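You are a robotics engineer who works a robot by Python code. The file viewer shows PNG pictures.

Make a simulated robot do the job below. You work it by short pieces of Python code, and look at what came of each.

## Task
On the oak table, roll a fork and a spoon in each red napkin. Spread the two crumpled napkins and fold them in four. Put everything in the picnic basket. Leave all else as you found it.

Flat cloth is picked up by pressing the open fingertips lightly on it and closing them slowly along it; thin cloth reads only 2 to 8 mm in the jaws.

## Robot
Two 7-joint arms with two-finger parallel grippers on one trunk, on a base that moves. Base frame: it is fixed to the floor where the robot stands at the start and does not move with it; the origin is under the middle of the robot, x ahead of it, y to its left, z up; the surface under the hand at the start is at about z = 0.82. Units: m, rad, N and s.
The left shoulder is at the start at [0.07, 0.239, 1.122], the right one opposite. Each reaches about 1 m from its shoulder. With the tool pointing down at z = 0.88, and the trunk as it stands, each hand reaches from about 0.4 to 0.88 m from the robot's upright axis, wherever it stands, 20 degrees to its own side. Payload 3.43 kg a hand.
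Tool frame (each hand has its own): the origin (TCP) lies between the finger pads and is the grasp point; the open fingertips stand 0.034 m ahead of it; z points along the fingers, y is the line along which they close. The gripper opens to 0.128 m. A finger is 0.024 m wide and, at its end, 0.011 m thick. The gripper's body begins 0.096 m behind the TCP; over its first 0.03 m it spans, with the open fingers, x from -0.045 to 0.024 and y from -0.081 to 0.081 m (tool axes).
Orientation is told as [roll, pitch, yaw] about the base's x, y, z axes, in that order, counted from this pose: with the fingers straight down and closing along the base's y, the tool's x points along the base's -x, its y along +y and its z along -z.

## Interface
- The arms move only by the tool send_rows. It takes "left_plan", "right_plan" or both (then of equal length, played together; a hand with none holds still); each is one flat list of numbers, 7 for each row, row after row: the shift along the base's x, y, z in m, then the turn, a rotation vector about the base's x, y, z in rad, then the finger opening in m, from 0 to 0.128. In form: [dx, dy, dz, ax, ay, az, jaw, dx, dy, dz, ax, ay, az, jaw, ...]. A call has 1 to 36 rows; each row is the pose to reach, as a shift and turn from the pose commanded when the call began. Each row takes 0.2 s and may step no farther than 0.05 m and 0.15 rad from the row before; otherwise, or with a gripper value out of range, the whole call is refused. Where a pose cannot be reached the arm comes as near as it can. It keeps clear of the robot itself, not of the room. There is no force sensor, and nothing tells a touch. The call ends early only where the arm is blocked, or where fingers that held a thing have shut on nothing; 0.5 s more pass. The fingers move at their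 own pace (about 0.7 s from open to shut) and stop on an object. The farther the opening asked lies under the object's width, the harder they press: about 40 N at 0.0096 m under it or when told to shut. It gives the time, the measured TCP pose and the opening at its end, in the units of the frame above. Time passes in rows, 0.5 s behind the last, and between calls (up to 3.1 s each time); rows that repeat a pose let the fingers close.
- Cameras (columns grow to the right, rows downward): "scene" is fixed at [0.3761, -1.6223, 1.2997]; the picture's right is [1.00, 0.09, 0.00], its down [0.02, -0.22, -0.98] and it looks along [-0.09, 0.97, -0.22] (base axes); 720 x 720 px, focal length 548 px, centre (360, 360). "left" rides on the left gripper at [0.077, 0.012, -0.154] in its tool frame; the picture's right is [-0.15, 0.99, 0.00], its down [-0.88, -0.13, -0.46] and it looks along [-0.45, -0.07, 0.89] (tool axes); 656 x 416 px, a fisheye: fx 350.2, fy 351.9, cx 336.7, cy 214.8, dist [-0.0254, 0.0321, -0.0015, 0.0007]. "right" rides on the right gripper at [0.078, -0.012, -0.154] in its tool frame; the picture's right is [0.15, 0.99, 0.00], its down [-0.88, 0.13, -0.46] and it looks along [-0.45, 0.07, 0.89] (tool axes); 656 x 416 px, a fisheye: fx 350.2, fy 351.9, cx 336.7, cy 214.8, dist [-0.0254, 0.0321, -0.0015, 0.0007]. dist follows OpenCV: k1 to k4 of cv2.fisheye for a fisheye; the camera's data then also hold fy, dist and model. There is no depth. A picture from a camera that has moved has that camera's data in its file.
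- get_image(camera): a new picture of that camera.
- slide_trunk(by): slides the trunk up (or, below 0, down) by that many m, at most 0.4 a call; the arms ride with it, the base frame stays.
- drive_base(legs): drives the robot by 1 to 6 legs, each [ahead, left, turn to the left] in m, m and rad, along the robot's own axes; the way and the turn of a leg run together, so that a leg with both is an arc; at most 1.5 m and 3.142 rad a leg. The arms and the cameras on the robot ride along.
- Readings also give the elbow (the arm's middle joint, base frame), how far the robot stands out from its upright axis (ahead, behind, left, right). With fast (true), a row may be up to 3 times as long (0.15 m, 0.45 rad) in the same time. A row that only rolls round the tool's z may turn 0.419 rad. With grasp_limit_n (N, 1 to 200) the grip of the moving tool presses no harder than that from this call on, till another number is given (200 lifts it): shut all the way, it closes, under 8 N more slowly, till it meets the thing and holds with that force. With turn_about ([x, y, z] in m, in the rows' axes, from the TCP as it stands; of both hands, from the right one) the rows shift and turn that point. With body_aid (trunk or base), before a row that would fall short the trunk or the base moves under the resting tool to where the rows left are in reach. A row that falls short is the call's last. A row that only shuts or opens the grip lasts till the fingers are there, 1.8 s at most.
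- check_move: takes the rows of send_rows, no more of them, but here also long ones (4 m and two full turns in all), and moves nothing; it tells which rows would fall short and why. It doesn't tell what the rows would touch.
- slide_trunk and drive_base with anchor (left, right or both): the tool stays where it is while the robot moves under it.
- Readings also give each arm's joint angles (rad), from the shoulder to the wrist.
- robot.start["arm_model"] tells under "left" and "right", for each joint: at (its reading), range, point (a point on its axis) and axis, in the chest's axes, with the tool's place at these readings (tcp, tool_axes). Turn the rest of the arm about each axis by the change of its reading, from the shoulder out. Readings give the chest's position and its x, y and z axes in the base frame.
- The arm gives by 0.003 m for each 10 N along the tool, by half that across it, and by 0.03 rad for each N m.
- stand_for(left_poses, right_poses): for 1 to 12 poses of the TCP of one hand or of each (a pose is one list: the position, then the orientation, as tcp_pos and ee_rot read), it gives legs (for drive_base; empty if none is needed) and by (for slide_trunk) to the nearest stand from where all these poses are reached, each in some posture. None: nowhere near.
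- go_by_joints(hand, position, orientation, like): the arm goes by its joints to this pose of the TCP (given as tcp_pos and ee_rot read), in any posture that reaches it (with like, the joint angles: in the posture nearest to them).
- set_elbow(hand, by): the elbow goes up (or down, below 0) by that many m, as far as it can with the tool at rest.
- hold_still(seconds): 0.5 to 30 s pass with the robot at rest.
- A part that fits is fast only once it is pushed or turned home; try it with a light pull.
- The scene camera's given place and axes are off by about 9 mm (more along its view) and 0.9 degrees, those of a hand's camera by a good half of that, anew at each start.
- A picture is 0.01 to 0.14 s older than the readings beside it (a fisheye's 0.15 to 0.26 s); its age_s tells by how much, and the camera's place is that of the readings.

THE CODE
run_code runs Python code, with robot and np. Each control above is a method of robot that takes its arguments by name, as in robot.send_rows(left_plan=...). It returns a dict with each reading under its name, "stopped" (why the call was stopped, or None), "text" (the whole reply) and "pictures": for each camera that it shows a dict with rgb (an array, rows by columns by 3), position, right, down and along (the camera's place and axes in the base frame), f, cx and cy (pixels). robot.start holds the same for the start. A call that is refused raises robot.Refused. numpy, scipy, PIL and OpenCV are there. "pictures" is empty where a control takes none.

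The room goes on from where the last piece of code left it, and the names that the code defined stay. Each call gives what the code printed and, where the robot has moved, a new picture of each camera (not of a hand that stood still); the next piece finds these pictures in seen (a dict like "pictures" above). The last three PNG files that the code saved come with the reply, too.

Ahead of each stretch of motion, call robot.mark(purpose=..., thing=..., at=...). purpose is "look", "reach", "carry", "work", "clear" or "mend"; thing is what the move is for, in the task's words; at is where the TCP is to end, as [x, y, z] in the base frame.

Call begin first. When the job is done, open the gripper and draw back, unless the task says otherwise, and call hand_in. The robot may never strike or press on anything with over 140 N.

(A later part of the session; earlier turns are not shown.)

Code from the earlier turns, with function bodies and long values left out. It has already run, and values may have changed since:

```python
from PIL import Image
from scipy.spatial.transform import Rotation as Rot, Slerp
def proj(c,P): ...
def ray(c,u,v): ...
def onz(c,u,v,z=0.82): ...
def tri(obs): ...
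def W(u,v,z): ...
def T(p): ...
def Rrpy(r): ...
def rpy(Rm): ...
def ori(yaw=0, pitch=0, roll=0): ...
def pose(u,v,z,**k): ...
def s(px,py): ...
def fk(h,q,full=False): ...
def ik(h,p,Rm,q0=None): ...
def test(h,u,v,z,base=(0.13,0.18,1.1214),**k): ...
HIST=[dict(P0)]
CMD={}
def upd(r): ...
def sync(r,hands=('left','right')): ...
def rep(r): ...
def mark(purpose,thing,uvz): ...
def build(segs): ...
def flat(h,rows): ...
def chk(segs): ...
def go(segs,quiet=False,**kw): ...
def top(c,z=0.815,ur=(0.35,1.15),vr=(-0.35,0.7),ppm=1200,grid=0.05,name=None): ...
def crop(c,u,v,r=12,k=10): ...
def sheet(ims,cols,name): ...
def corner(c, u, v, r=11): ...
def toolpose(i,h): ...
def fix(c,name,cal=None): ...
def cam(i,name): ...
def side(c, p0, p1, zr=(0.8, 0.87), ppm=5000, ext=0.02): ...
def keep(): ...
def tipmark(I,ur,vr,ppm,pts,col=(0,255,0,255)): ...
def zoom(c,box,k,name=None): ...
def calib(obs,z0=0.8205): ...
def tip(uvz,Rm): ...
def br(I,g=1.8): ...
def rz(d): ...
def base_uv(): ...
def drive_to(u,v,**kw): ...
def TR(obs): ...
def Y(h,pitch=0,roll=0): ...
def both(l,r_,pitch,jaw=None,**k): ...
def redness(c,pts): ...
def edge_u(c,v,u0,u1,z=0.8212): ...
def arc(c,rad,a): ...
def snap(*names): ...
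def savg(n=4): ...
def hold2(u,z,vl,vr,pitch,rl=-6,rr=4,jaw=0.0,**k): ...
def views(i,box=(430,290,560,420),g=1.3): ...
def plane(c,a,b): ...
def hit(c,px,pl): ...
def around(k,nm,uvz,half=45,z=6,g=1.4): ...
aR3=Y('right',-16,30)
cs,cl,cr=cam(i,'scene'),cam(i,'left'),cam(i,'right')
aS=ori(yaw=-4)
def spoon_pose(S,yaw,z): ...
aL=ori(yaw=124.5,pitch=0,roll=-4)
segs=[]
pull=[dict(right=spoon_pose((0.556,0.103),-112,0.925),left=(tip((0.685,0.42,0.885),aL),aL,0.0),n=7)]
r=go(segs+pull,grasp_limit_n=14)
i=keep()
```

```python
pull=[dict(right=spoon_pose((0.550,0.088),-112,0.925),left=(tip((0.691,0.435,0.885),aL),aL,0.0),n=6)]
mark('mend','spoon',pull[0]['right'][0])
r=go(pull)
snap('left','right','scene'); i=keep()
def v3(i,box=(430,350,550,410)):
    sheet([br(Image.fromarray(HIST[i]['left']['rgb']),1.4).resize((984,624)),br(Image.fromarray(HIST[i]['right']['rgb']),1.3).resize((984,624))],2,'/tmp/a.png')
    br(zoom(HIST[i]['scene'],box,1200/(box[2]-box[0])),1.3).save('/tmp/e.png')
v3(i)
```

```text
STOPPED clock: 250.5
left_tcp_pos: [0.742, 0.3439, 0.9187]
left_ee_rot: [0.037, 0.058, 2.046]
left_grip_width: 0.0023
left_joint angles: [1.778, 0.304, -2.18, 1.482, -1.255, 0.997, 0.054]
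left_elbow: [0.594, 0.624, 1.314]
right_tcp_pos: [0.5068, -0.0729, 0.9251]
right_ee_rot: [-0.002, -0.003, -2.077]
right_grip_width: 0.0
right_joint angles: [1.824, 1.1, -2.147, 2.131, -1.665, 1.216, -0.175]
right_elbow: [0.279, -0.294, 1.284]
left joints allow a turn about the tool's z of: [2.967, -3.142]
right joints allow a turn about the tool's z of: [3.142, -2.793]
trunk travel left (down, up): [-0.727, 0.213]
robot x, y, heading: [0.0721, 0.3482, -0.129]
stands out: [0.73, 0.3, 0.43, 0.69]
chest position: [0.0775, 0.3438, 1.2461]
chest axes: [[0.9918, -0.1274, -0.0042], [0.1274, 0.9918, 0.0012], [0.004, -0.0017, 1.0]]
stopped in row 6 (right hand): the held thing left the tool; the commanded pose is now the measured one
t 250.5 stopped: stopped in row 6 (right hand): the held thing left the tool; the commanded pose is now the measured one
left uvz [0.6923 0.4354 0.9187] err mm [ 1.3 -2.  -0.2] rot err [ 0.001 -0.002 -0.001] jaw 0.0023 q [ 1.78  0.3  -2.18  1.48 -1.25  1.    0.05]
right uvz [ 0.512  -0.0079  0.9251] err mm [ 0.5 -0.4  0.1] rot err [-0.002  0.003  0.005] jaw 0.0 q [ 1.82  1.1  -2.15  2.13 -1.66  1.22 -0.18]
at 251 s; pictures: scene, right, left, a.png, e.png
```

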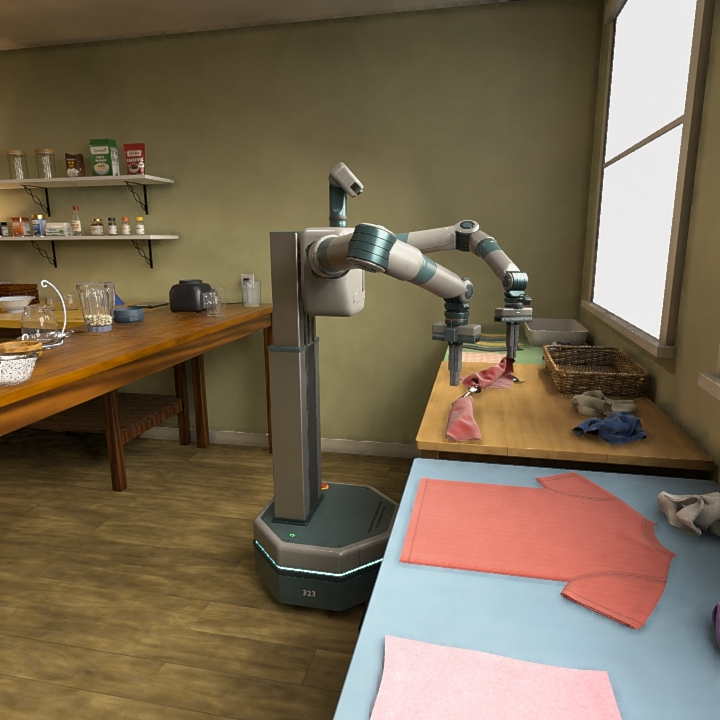

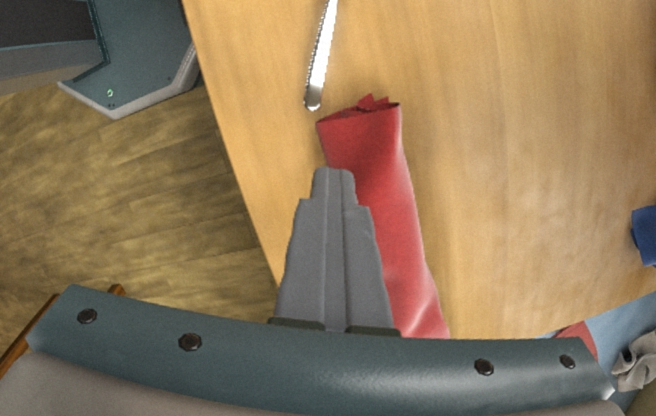

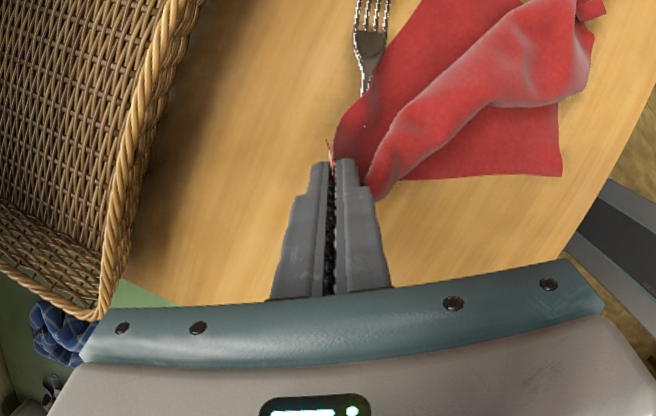

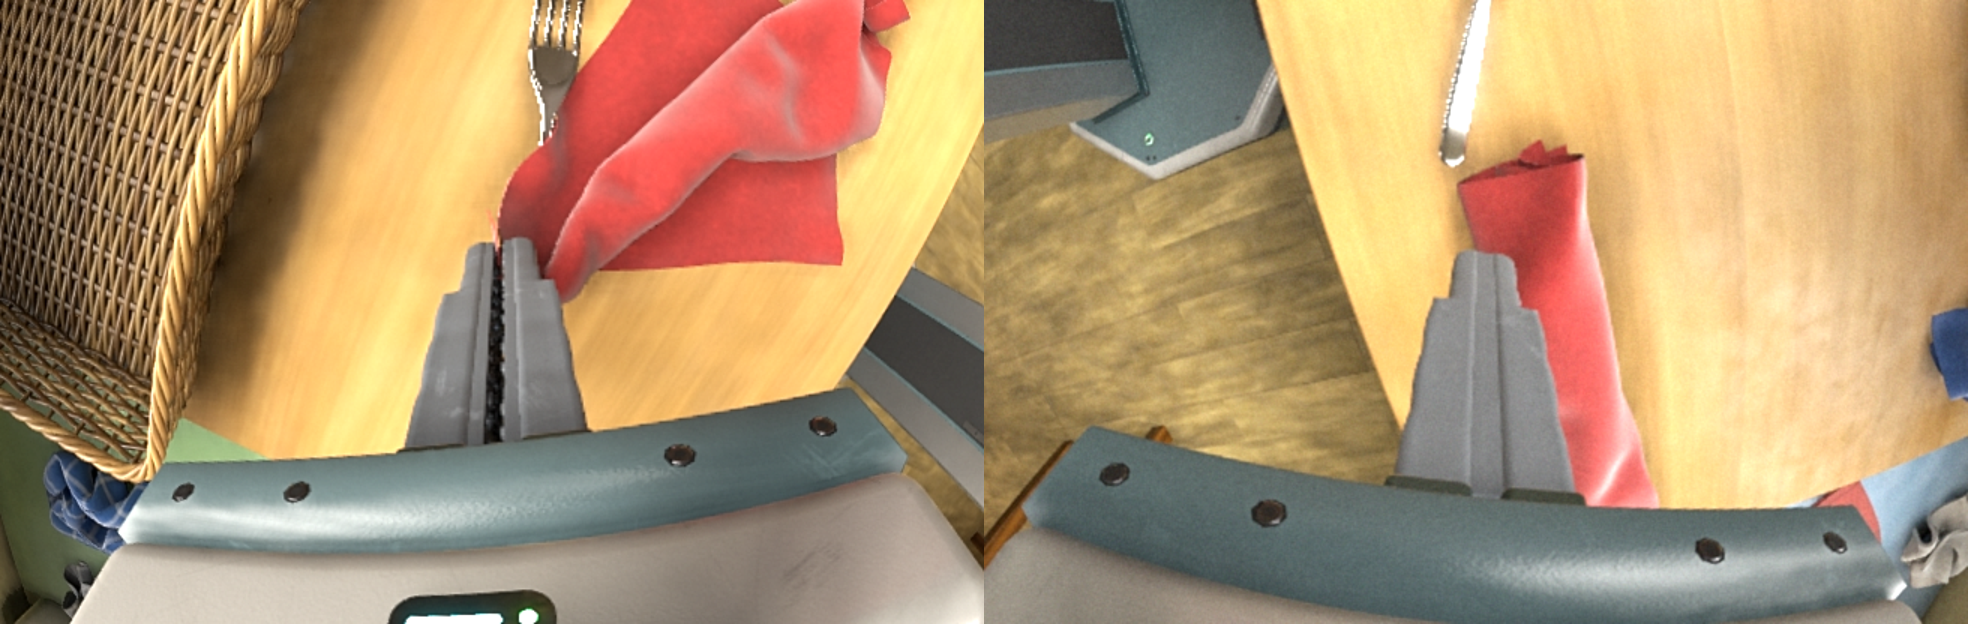

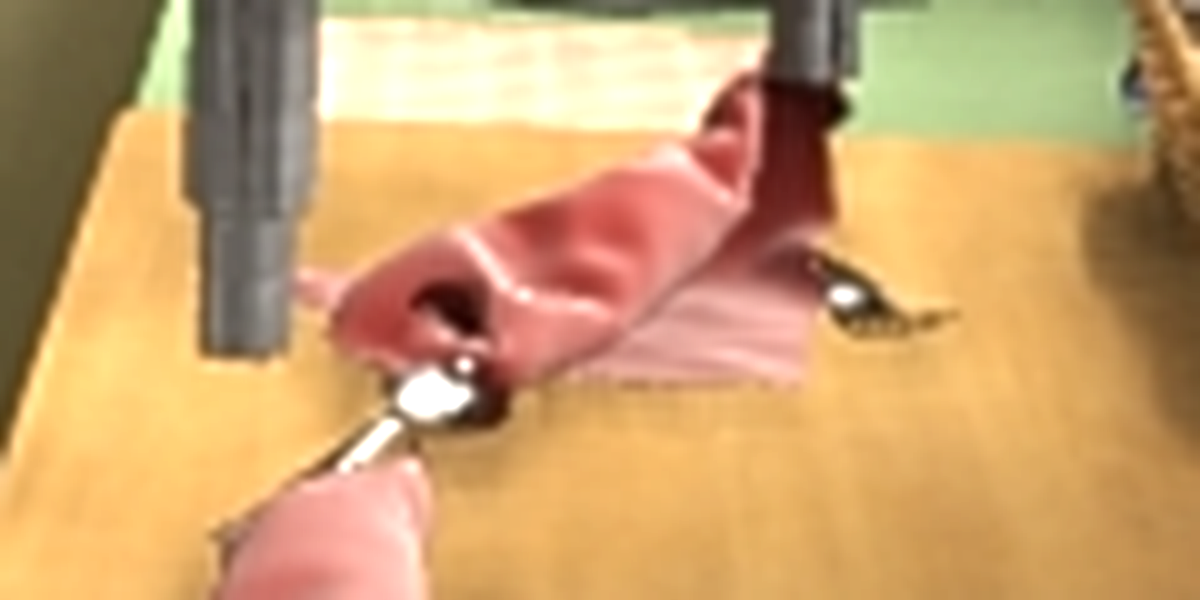

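```python
sync(r); CMD['left'][2]=0.0; CMD['right'][2]=0.0
cs,cl,cr=cam(i,'scene'),cam(i,'left'),cam(i,'right')
for px,z in (((312.5,109),0.824),((321,60),0.826),((331,0),0.831)): print(px,np.round(T(onz(cr,*px,z)),4))
for px in ((435,395),(465,365),(215,535)): print(px,np.round(T(onz(cs,430+px[0]/10,350+px[1]/10,0.83)),4))
sheet([br(top(cl,0.823,(0.43,0.80),(0.15,0.55),2300,0.05),1.4),br(top(cr,0.826,(0.43,0.80),(-0.10,0.30),2300,0.05),1.2)],2,'/tmp/b.png')
```

```text
(312.5, 109) [0.5055 0.0263 0.824 ]
(321, 60) [0.5198 0.059  0.826 ]
(331, 0) [0.5361 0.098  0.831 ]
(435, 395) [0.5631 0.1788 0.83  ]
(465, 365) [0.572 0.218 0.83 ]
(215, 535) [0.503  0.0098 0.83  ]
at 251 s; pictures: b.png
```

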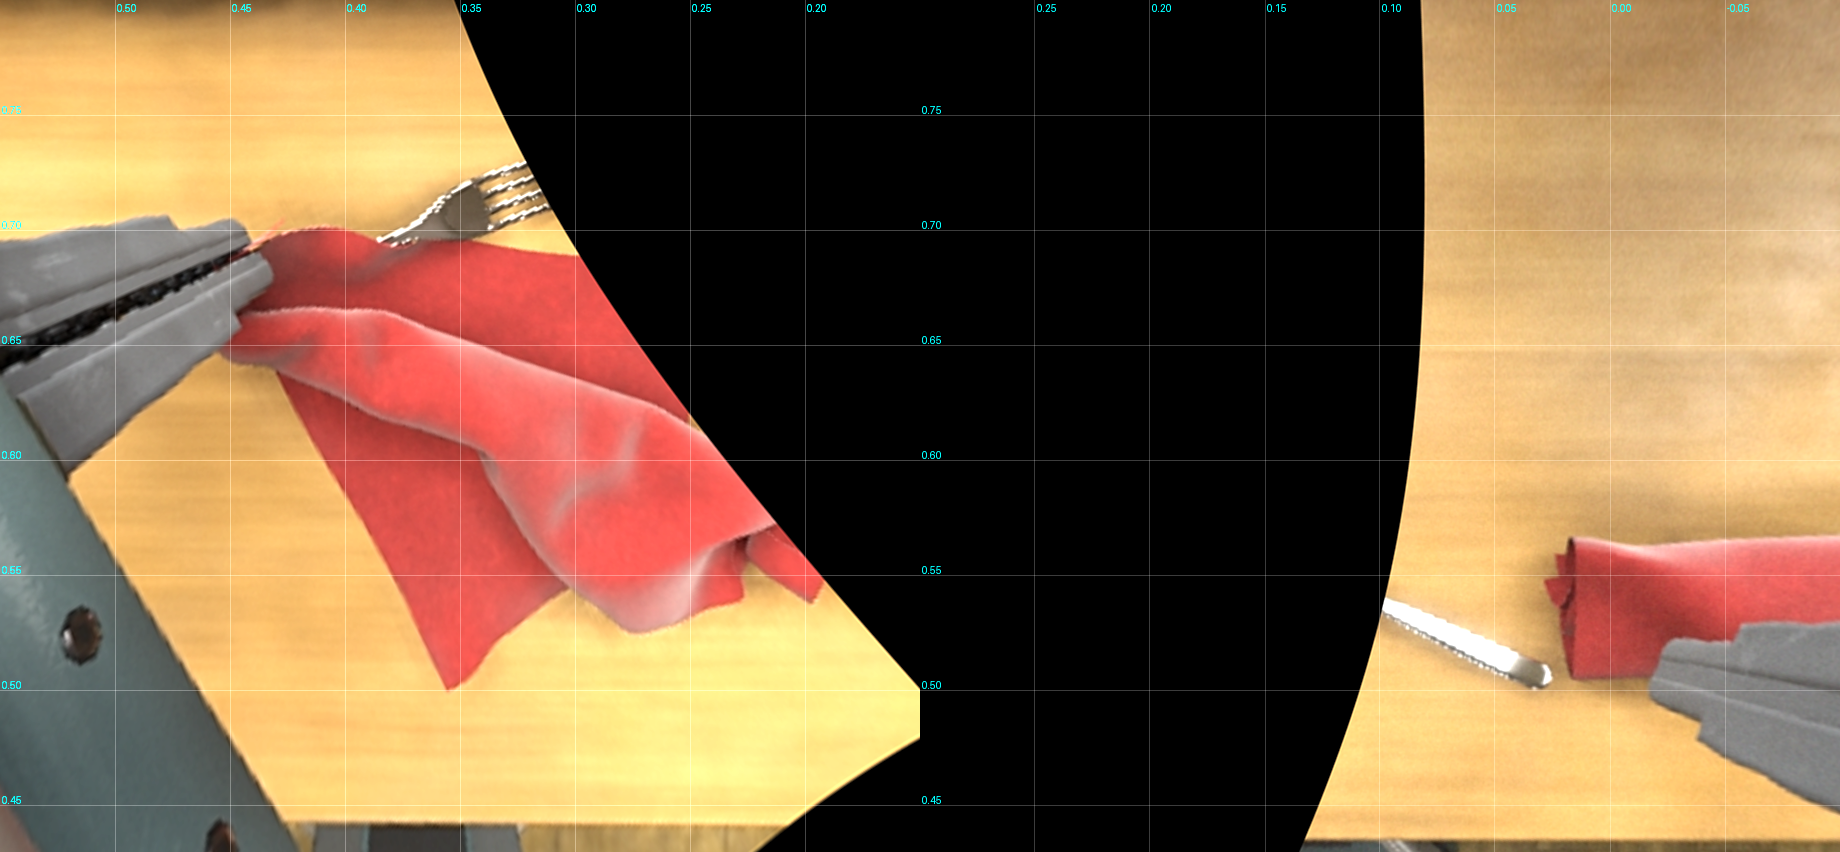

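```python
aP=ori(yaw=-113)
mark('mend','spoon',(0.539,0.104,0.861))
r=go([dict(right=((0.538,0.102,0.89),aP,0.0),n=4),dict(right=((0.539,0.104,0.868),aP,0.0),n=2),dict(right=((0.539,0.104,0.861),aP,0.0),n=2)],grasp_limit_n=30)
snap('right','scene'); i=keep(); v3(i)
```

```text
t 252.7 stopped: None
left uvz [0.6914 0.4356 0.9193] err mm [-0.9  0.2  0.6] rot err [-0.001 -0.001 -0.   ] jaw 0.0023 q [ 1.77  0.3  -2.18  1.48 -1.26  0.99  0.05]
right uvz [0.5383 0.1044 0.8683] err mm [-0.7  0.4  7.3] rot err [-0.002 -0.005  0.004] jaw 0.0 q [ 1.65  0.8  -2.11  2.05 -1.77  1.12  0.12]
at 253 s; pictures: scene, right, a.png, e.png
```

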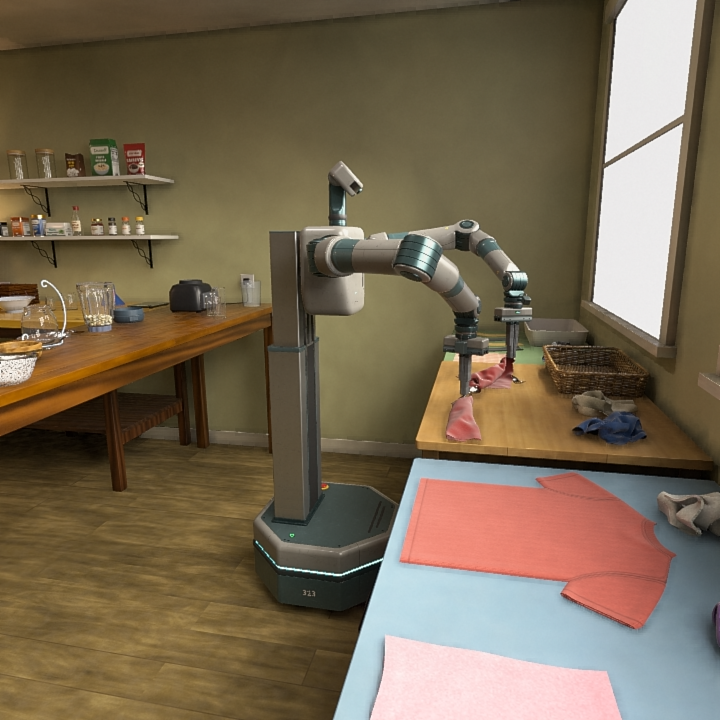

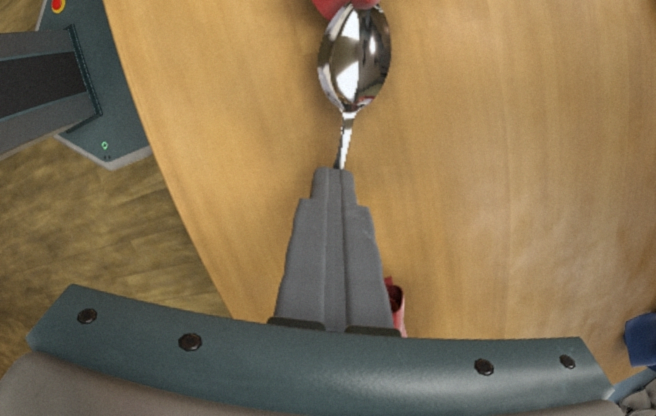

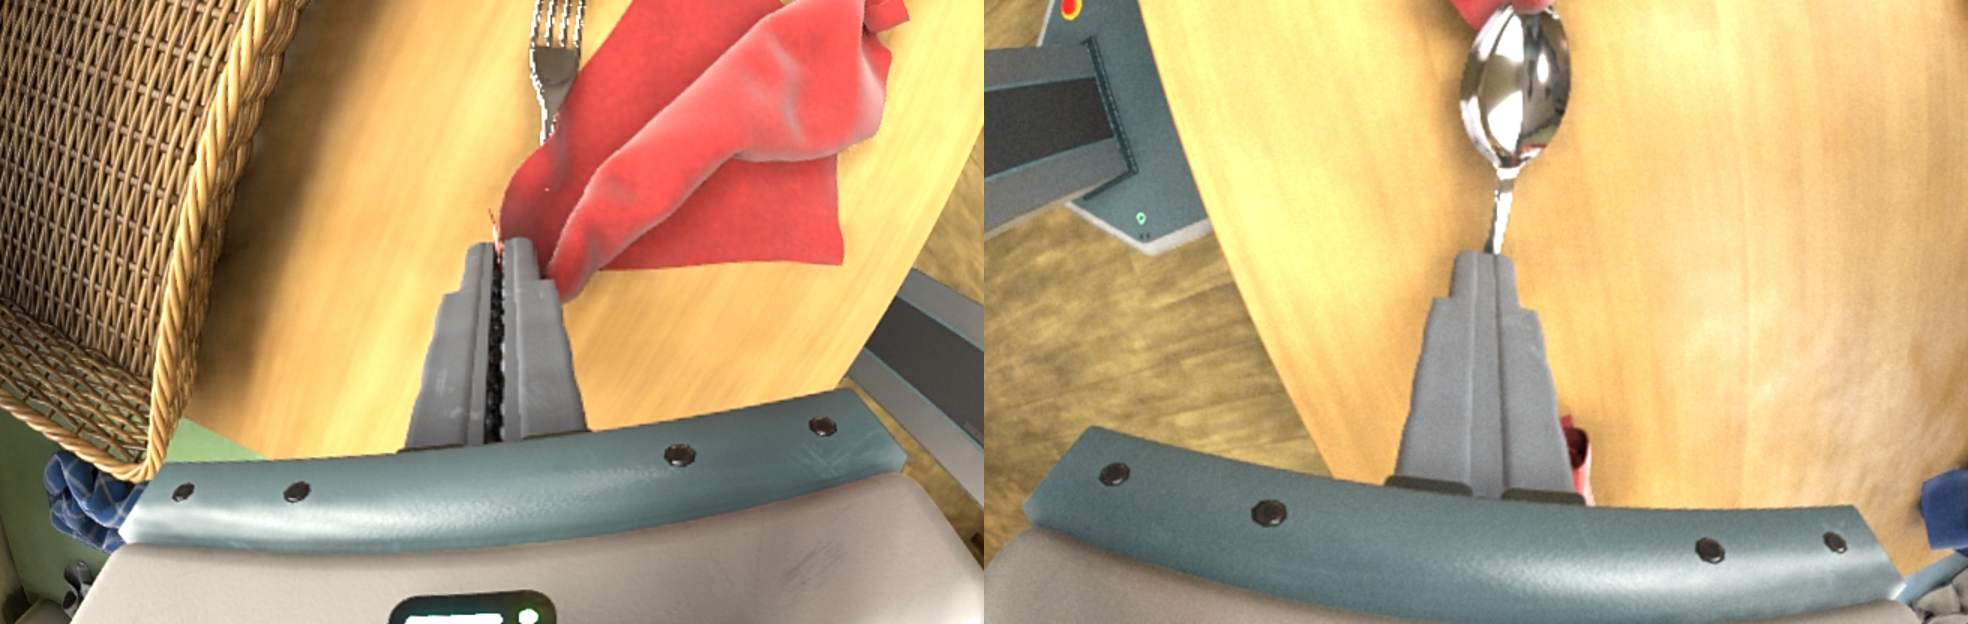

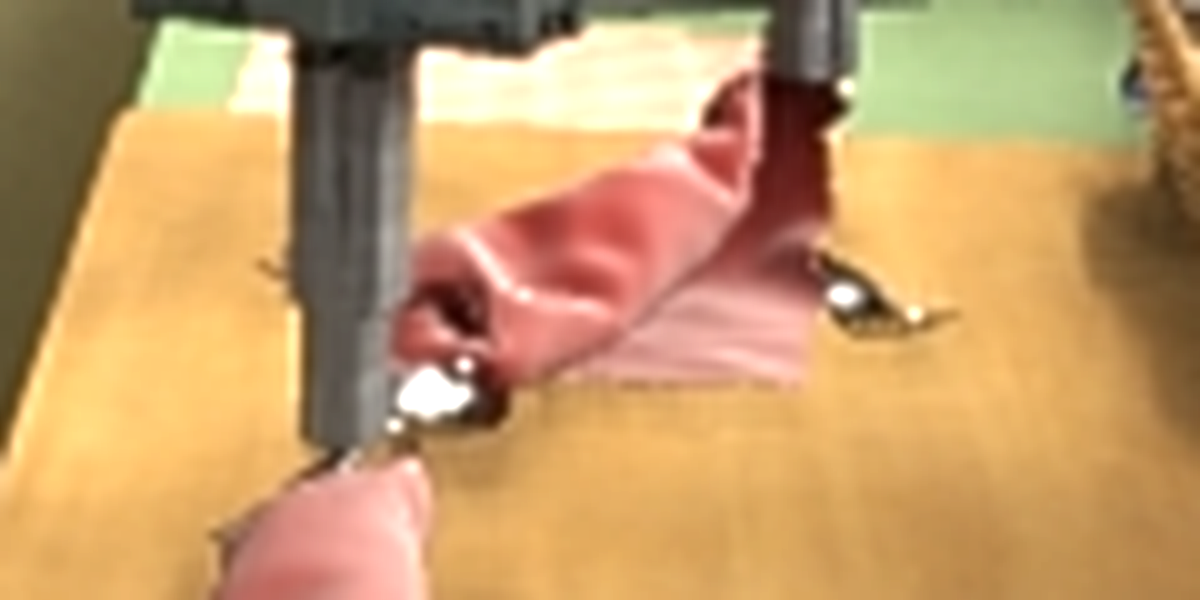

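```python
S_=np.array([0.578,0.197]); d=np.array([0.30,0.954])
def terr(r,h): return T(Rot.from_matrix(Rrpy(r[h+'_ee_rot'])@CMD[h][1].T).as_rotvec())
mark('mend','red napkin',(*(S_+0.385*d),0.895))
mx=0
for L_,n in ((0.355,6),(0.37,2),(0.385,2),(0.40,2)):
    p=S_+L_*d
    r=go([dict(left=(tip((p[0],p[1],0.862),aL),aL,0.0),n=n)],quiet=True,grasp_limit_n=38)
    e=terr(r,'left'); print(L_,np.round(e,3),r['left_grip_width'],np.round(T(np.array(r['right_tcp_pos'])),4))
    if r['stopped'] or (mx>0.008 and -e[0]<0.4*mx): break
    mx=max(mx,-e[0])
rep(r)
snap('left','right','scene'); i=keep(); v3(i)
```

```text
0.355 [-0.    -0.002 -0.001] 0.0023 [0.5392 0.1053 0.8611]
0.37 [-0.    -0.002 -0.001] 0.0023 [0.539  0.1049 0.8613]
0.385 [-0.    -0.002 -0.001] 0.0023 [0.539  0.1049 0.8613]
0.4 [-0.    -0.002 -0.001] 0.0023 [0.539  0.105  0.8613]
t 257.1 stopped: None
left uvz [0.6979 0.5812 0.8956] err mm [-0.1  0.2 -0.3] rot err [-0.    -0.002 -0.001] jaw 0.0023 q [ 1.73  0.58 -2.16  1.51 -1.34  1.02 -0.14]
right uvz [0.539  0.105  0.8613] err mm [0.  1.  0.3] rot err [-0.004 -0.003  0.004] jaw 0.0 q [ 1.64  0.79 -2.11  2.05 -1.77  1.12  0.12]
at 257 s; pictures: scene, right, left, a.png, e.png
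```

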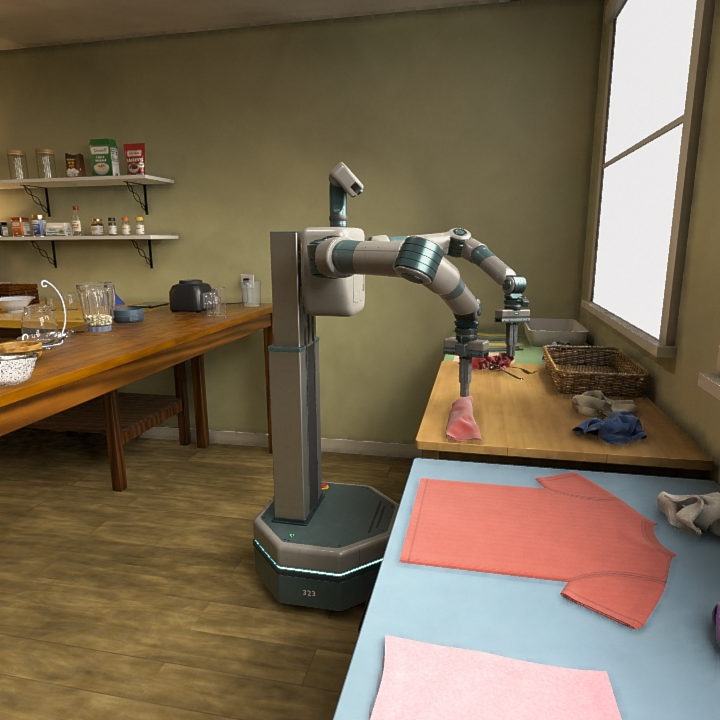

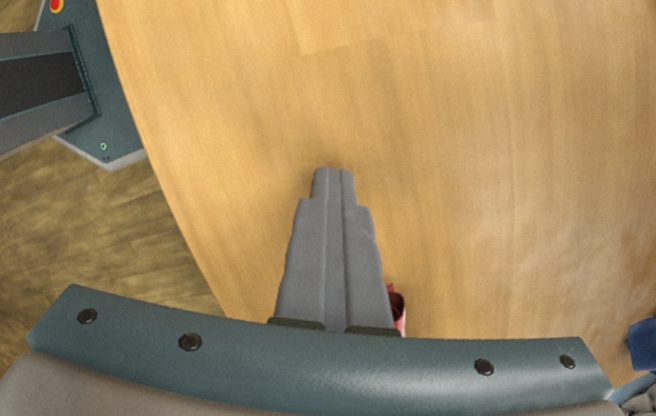

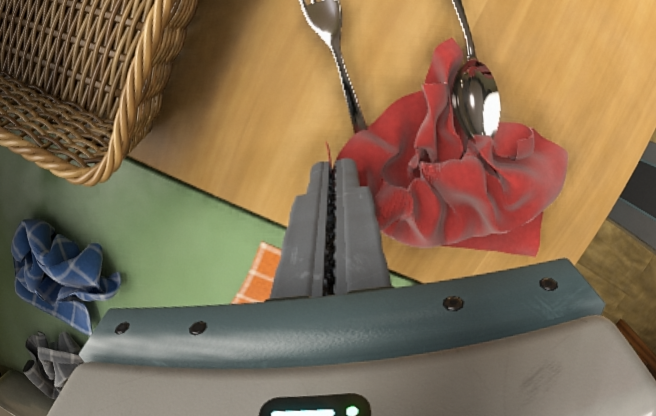

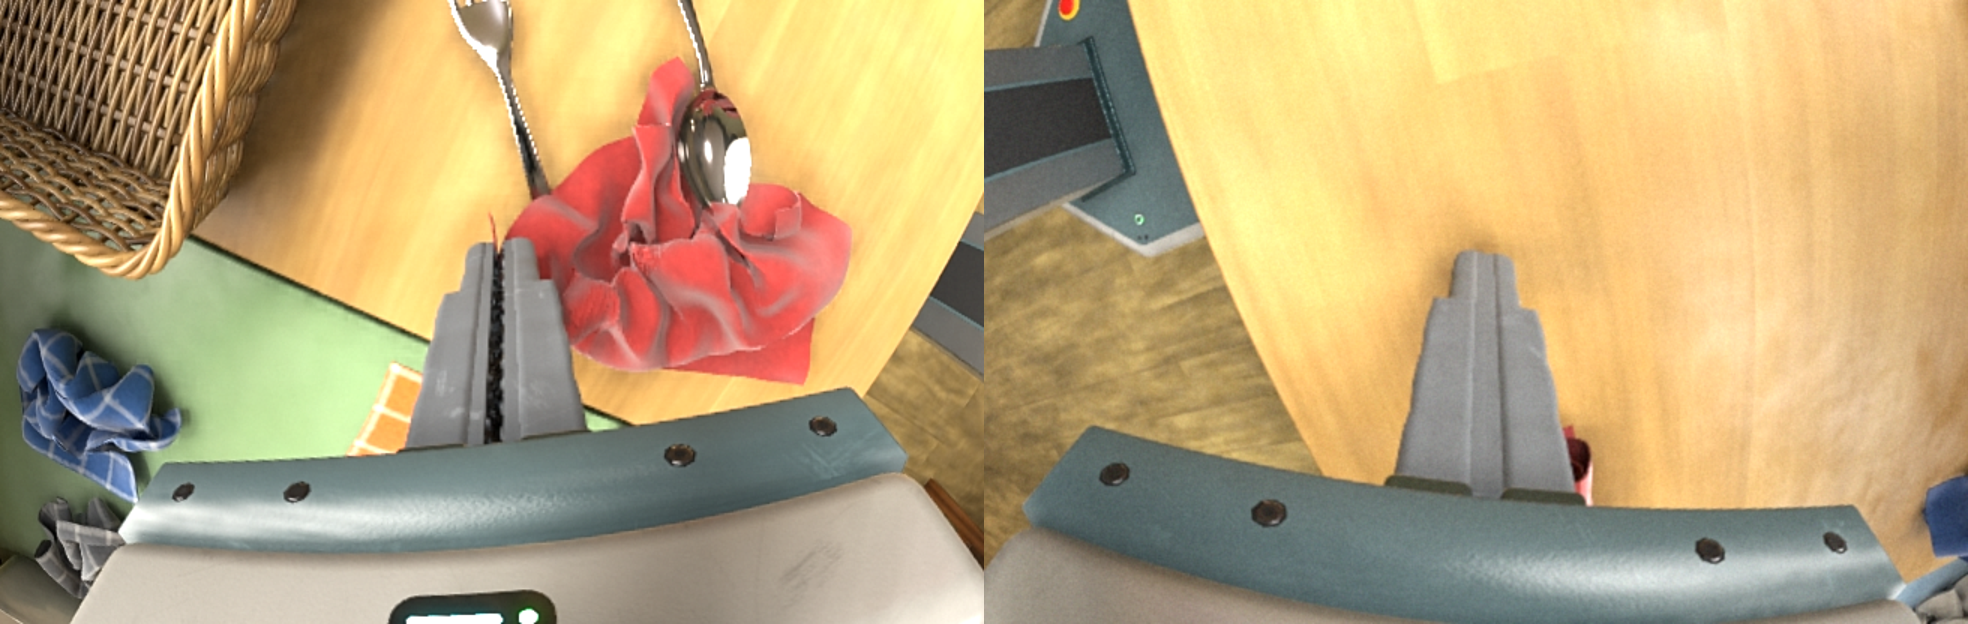

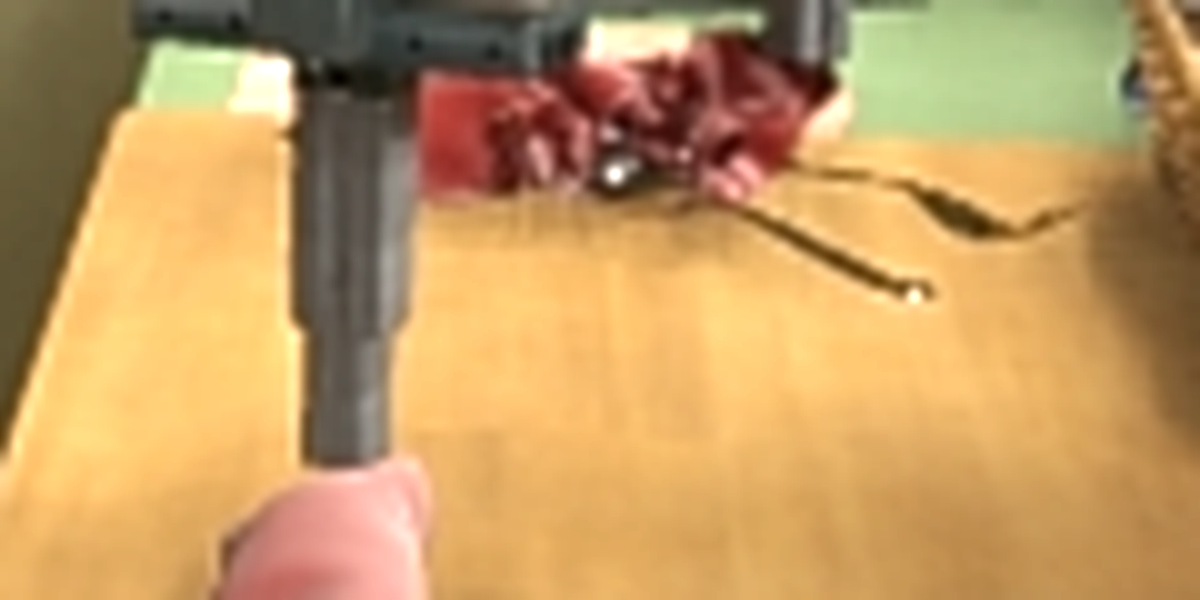

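```python
cs,cl,cr=cam(i,'scene'),cam(i,'left'),cam(i,'right')
br(zoom(HIST[i]['left'],(290,0,590,270),5),1.35).save('/tmp/a.png')
br(top(cl,0.828,(0.48,0.82),(0.33,0.68),3000,0.05),1.3).save('/tmp/b.png')
for px in ((920,293),(1080,208),(620,172)): print(px,np.round(T(onz(cs,430+px[0]/10,350+px[1]/10,0.826)),4))
```

```text
(920, 293) [0.7245 0.3606 0.826 ]
(1080, 208) [0.79   0.5018 0.826 ]
(620, 172) [0.6252 0.5287 0.826 ]
at 257 s; pictures: a.png, b.png
```

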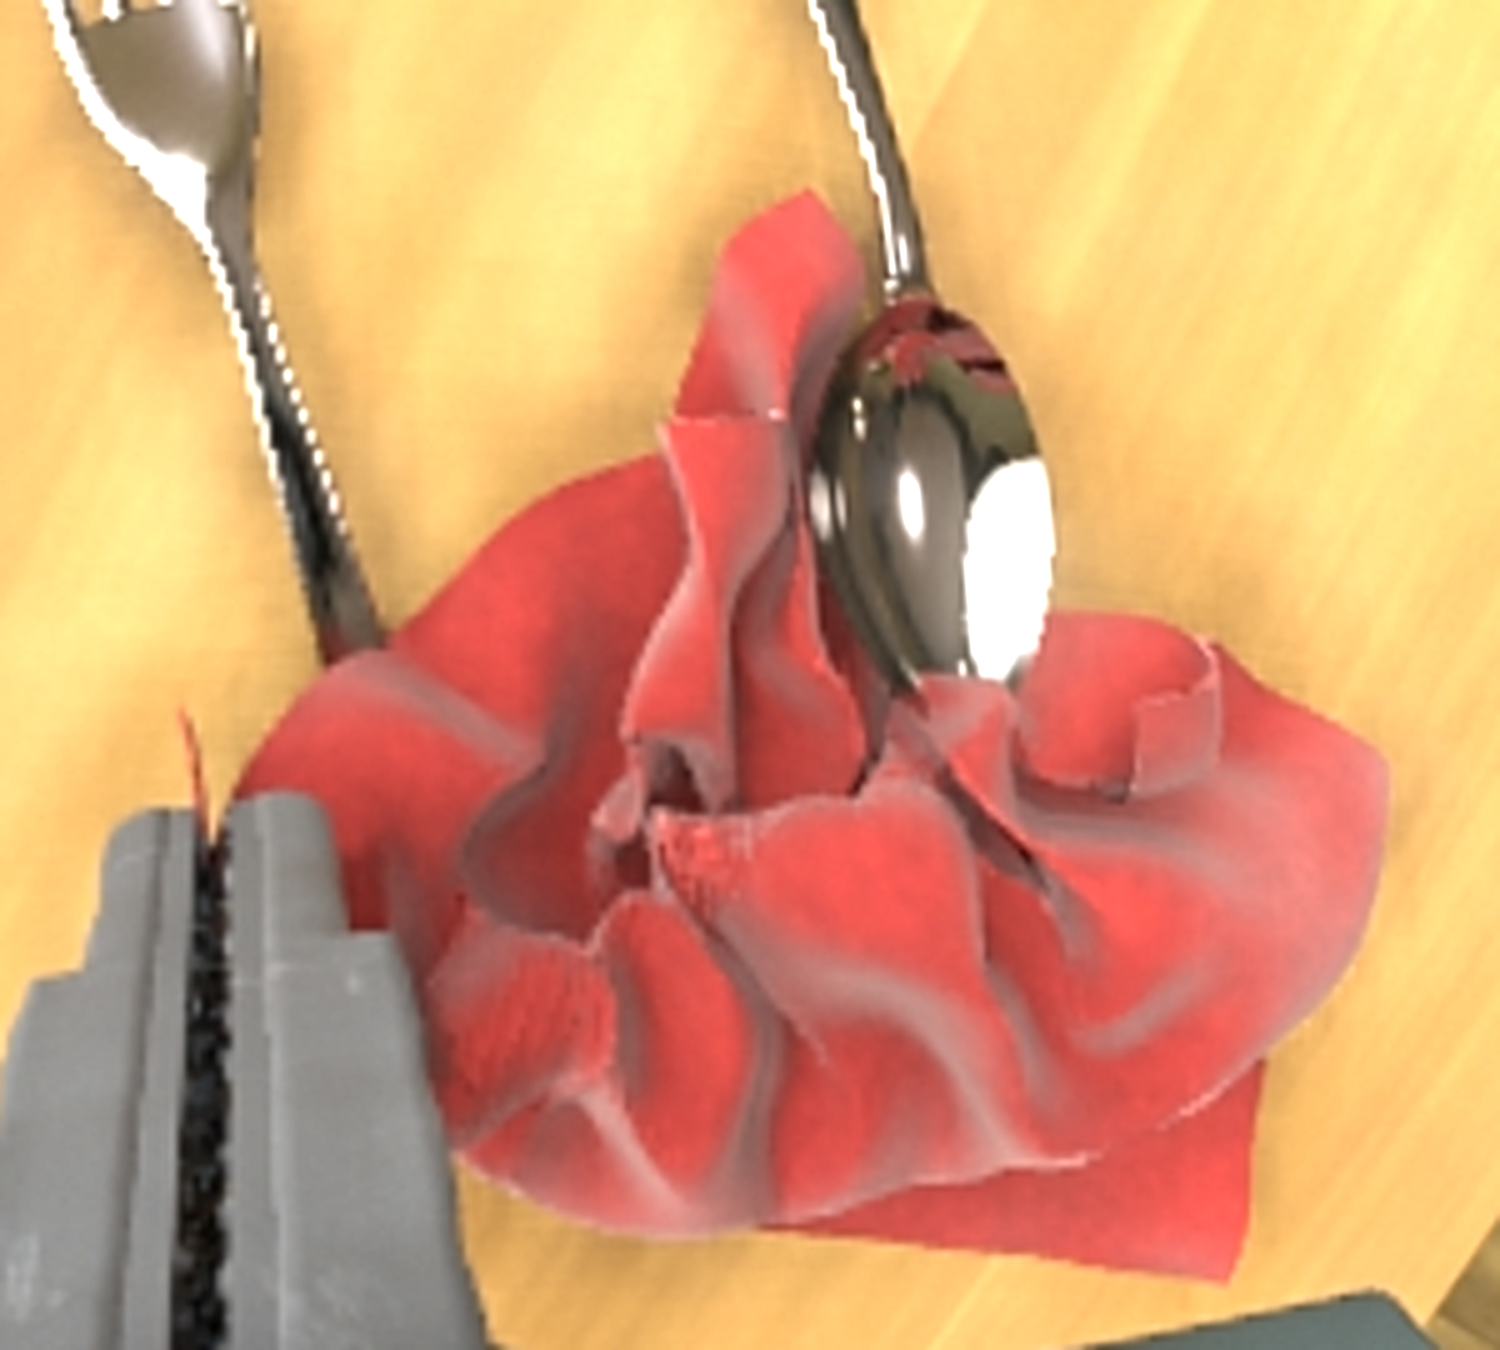

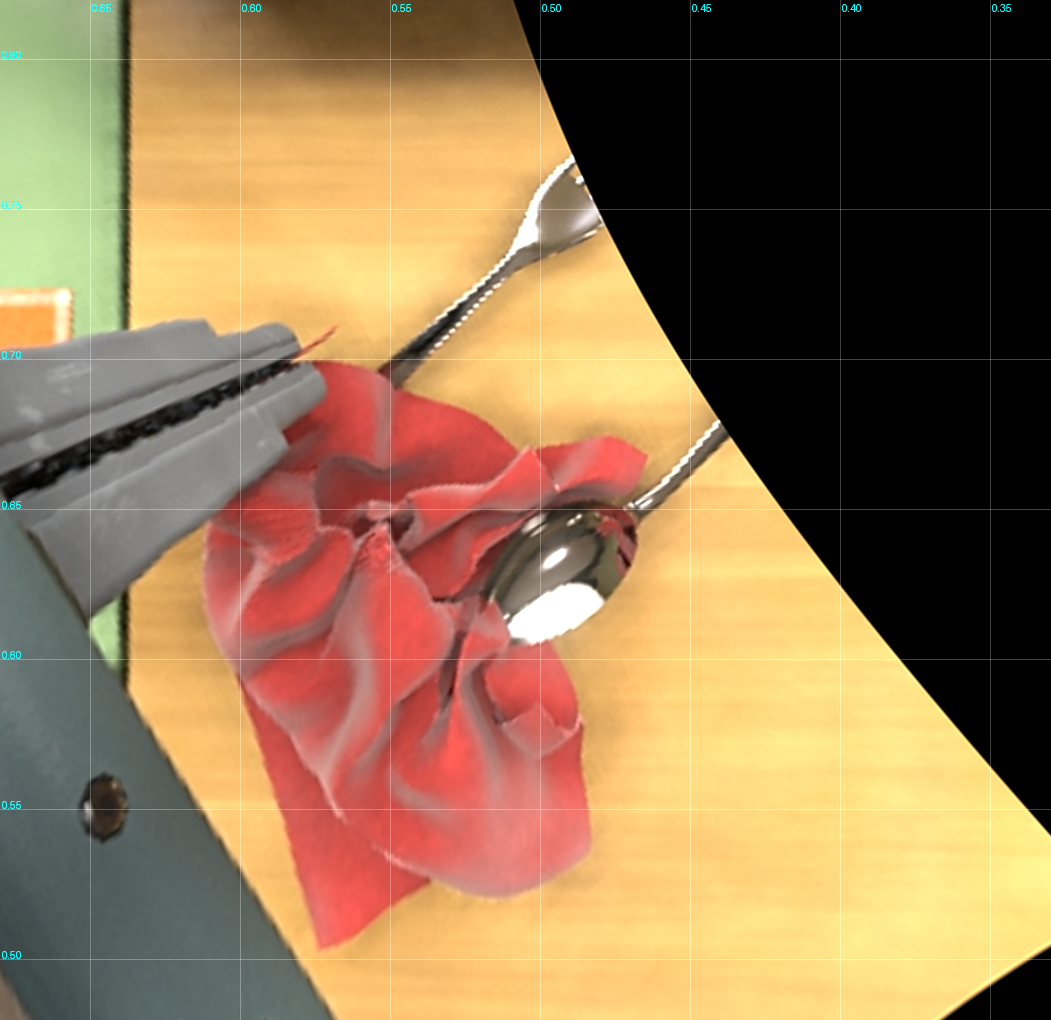

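```python
aL2=ori(yaw=124.5,pitch=0,roll=-30)
aF=ori(yaw=-46)
segs=[dict(right=((0.55,0.13,0.92),aP,0.0),n=2),
      dict(left=(tip((0.665,0.63,0.885),aL2),aL2,0.0),right=((0.722,0.49,0.955),aF,0.024),n=10)]
chk(segs)
mark('reach','fork',(0.722,0.52,0.858))
r=go(segs)
snap('left','right','scene'); i=keep(); v3(i,(440,330,560,400))
cs,cl,cr=cam(i,'scene'),cam(i,'left'),cam(i,'right')
sheet([br(top(cl,0.832,(0.55,0.83),(0.38,0.68),3000,0.02),1.3),br(top(cr,0.832,(0.55,0.83),(0.38,0.68),3000,0.02),1.3)],2,'/tmp/b.png')
```

```text
12 rows: every row is in reach
t 260.8 stopped: None
left uvz [0.6649 0.6479 0.9137] err mm [-0.1  0.9 -0.7] rot err [-0.001 -0.001  0.001] jaw 0.0023 q [ 1.58  0.92 -1.94  1.53 -1.03  0.96 -0.62]
right uvz [0.7223 0.4913 0.9554] err mm [0.3 1.3 0.4] rot err [ 0.     0.003 -0.004] jaw 0.0241 q [ 1.59 -0.19 -1.82  0.84 -1.39  1.4  -1.33]
at 261 s; pictures: scene, right, left, a.png, e.png, b.png
```

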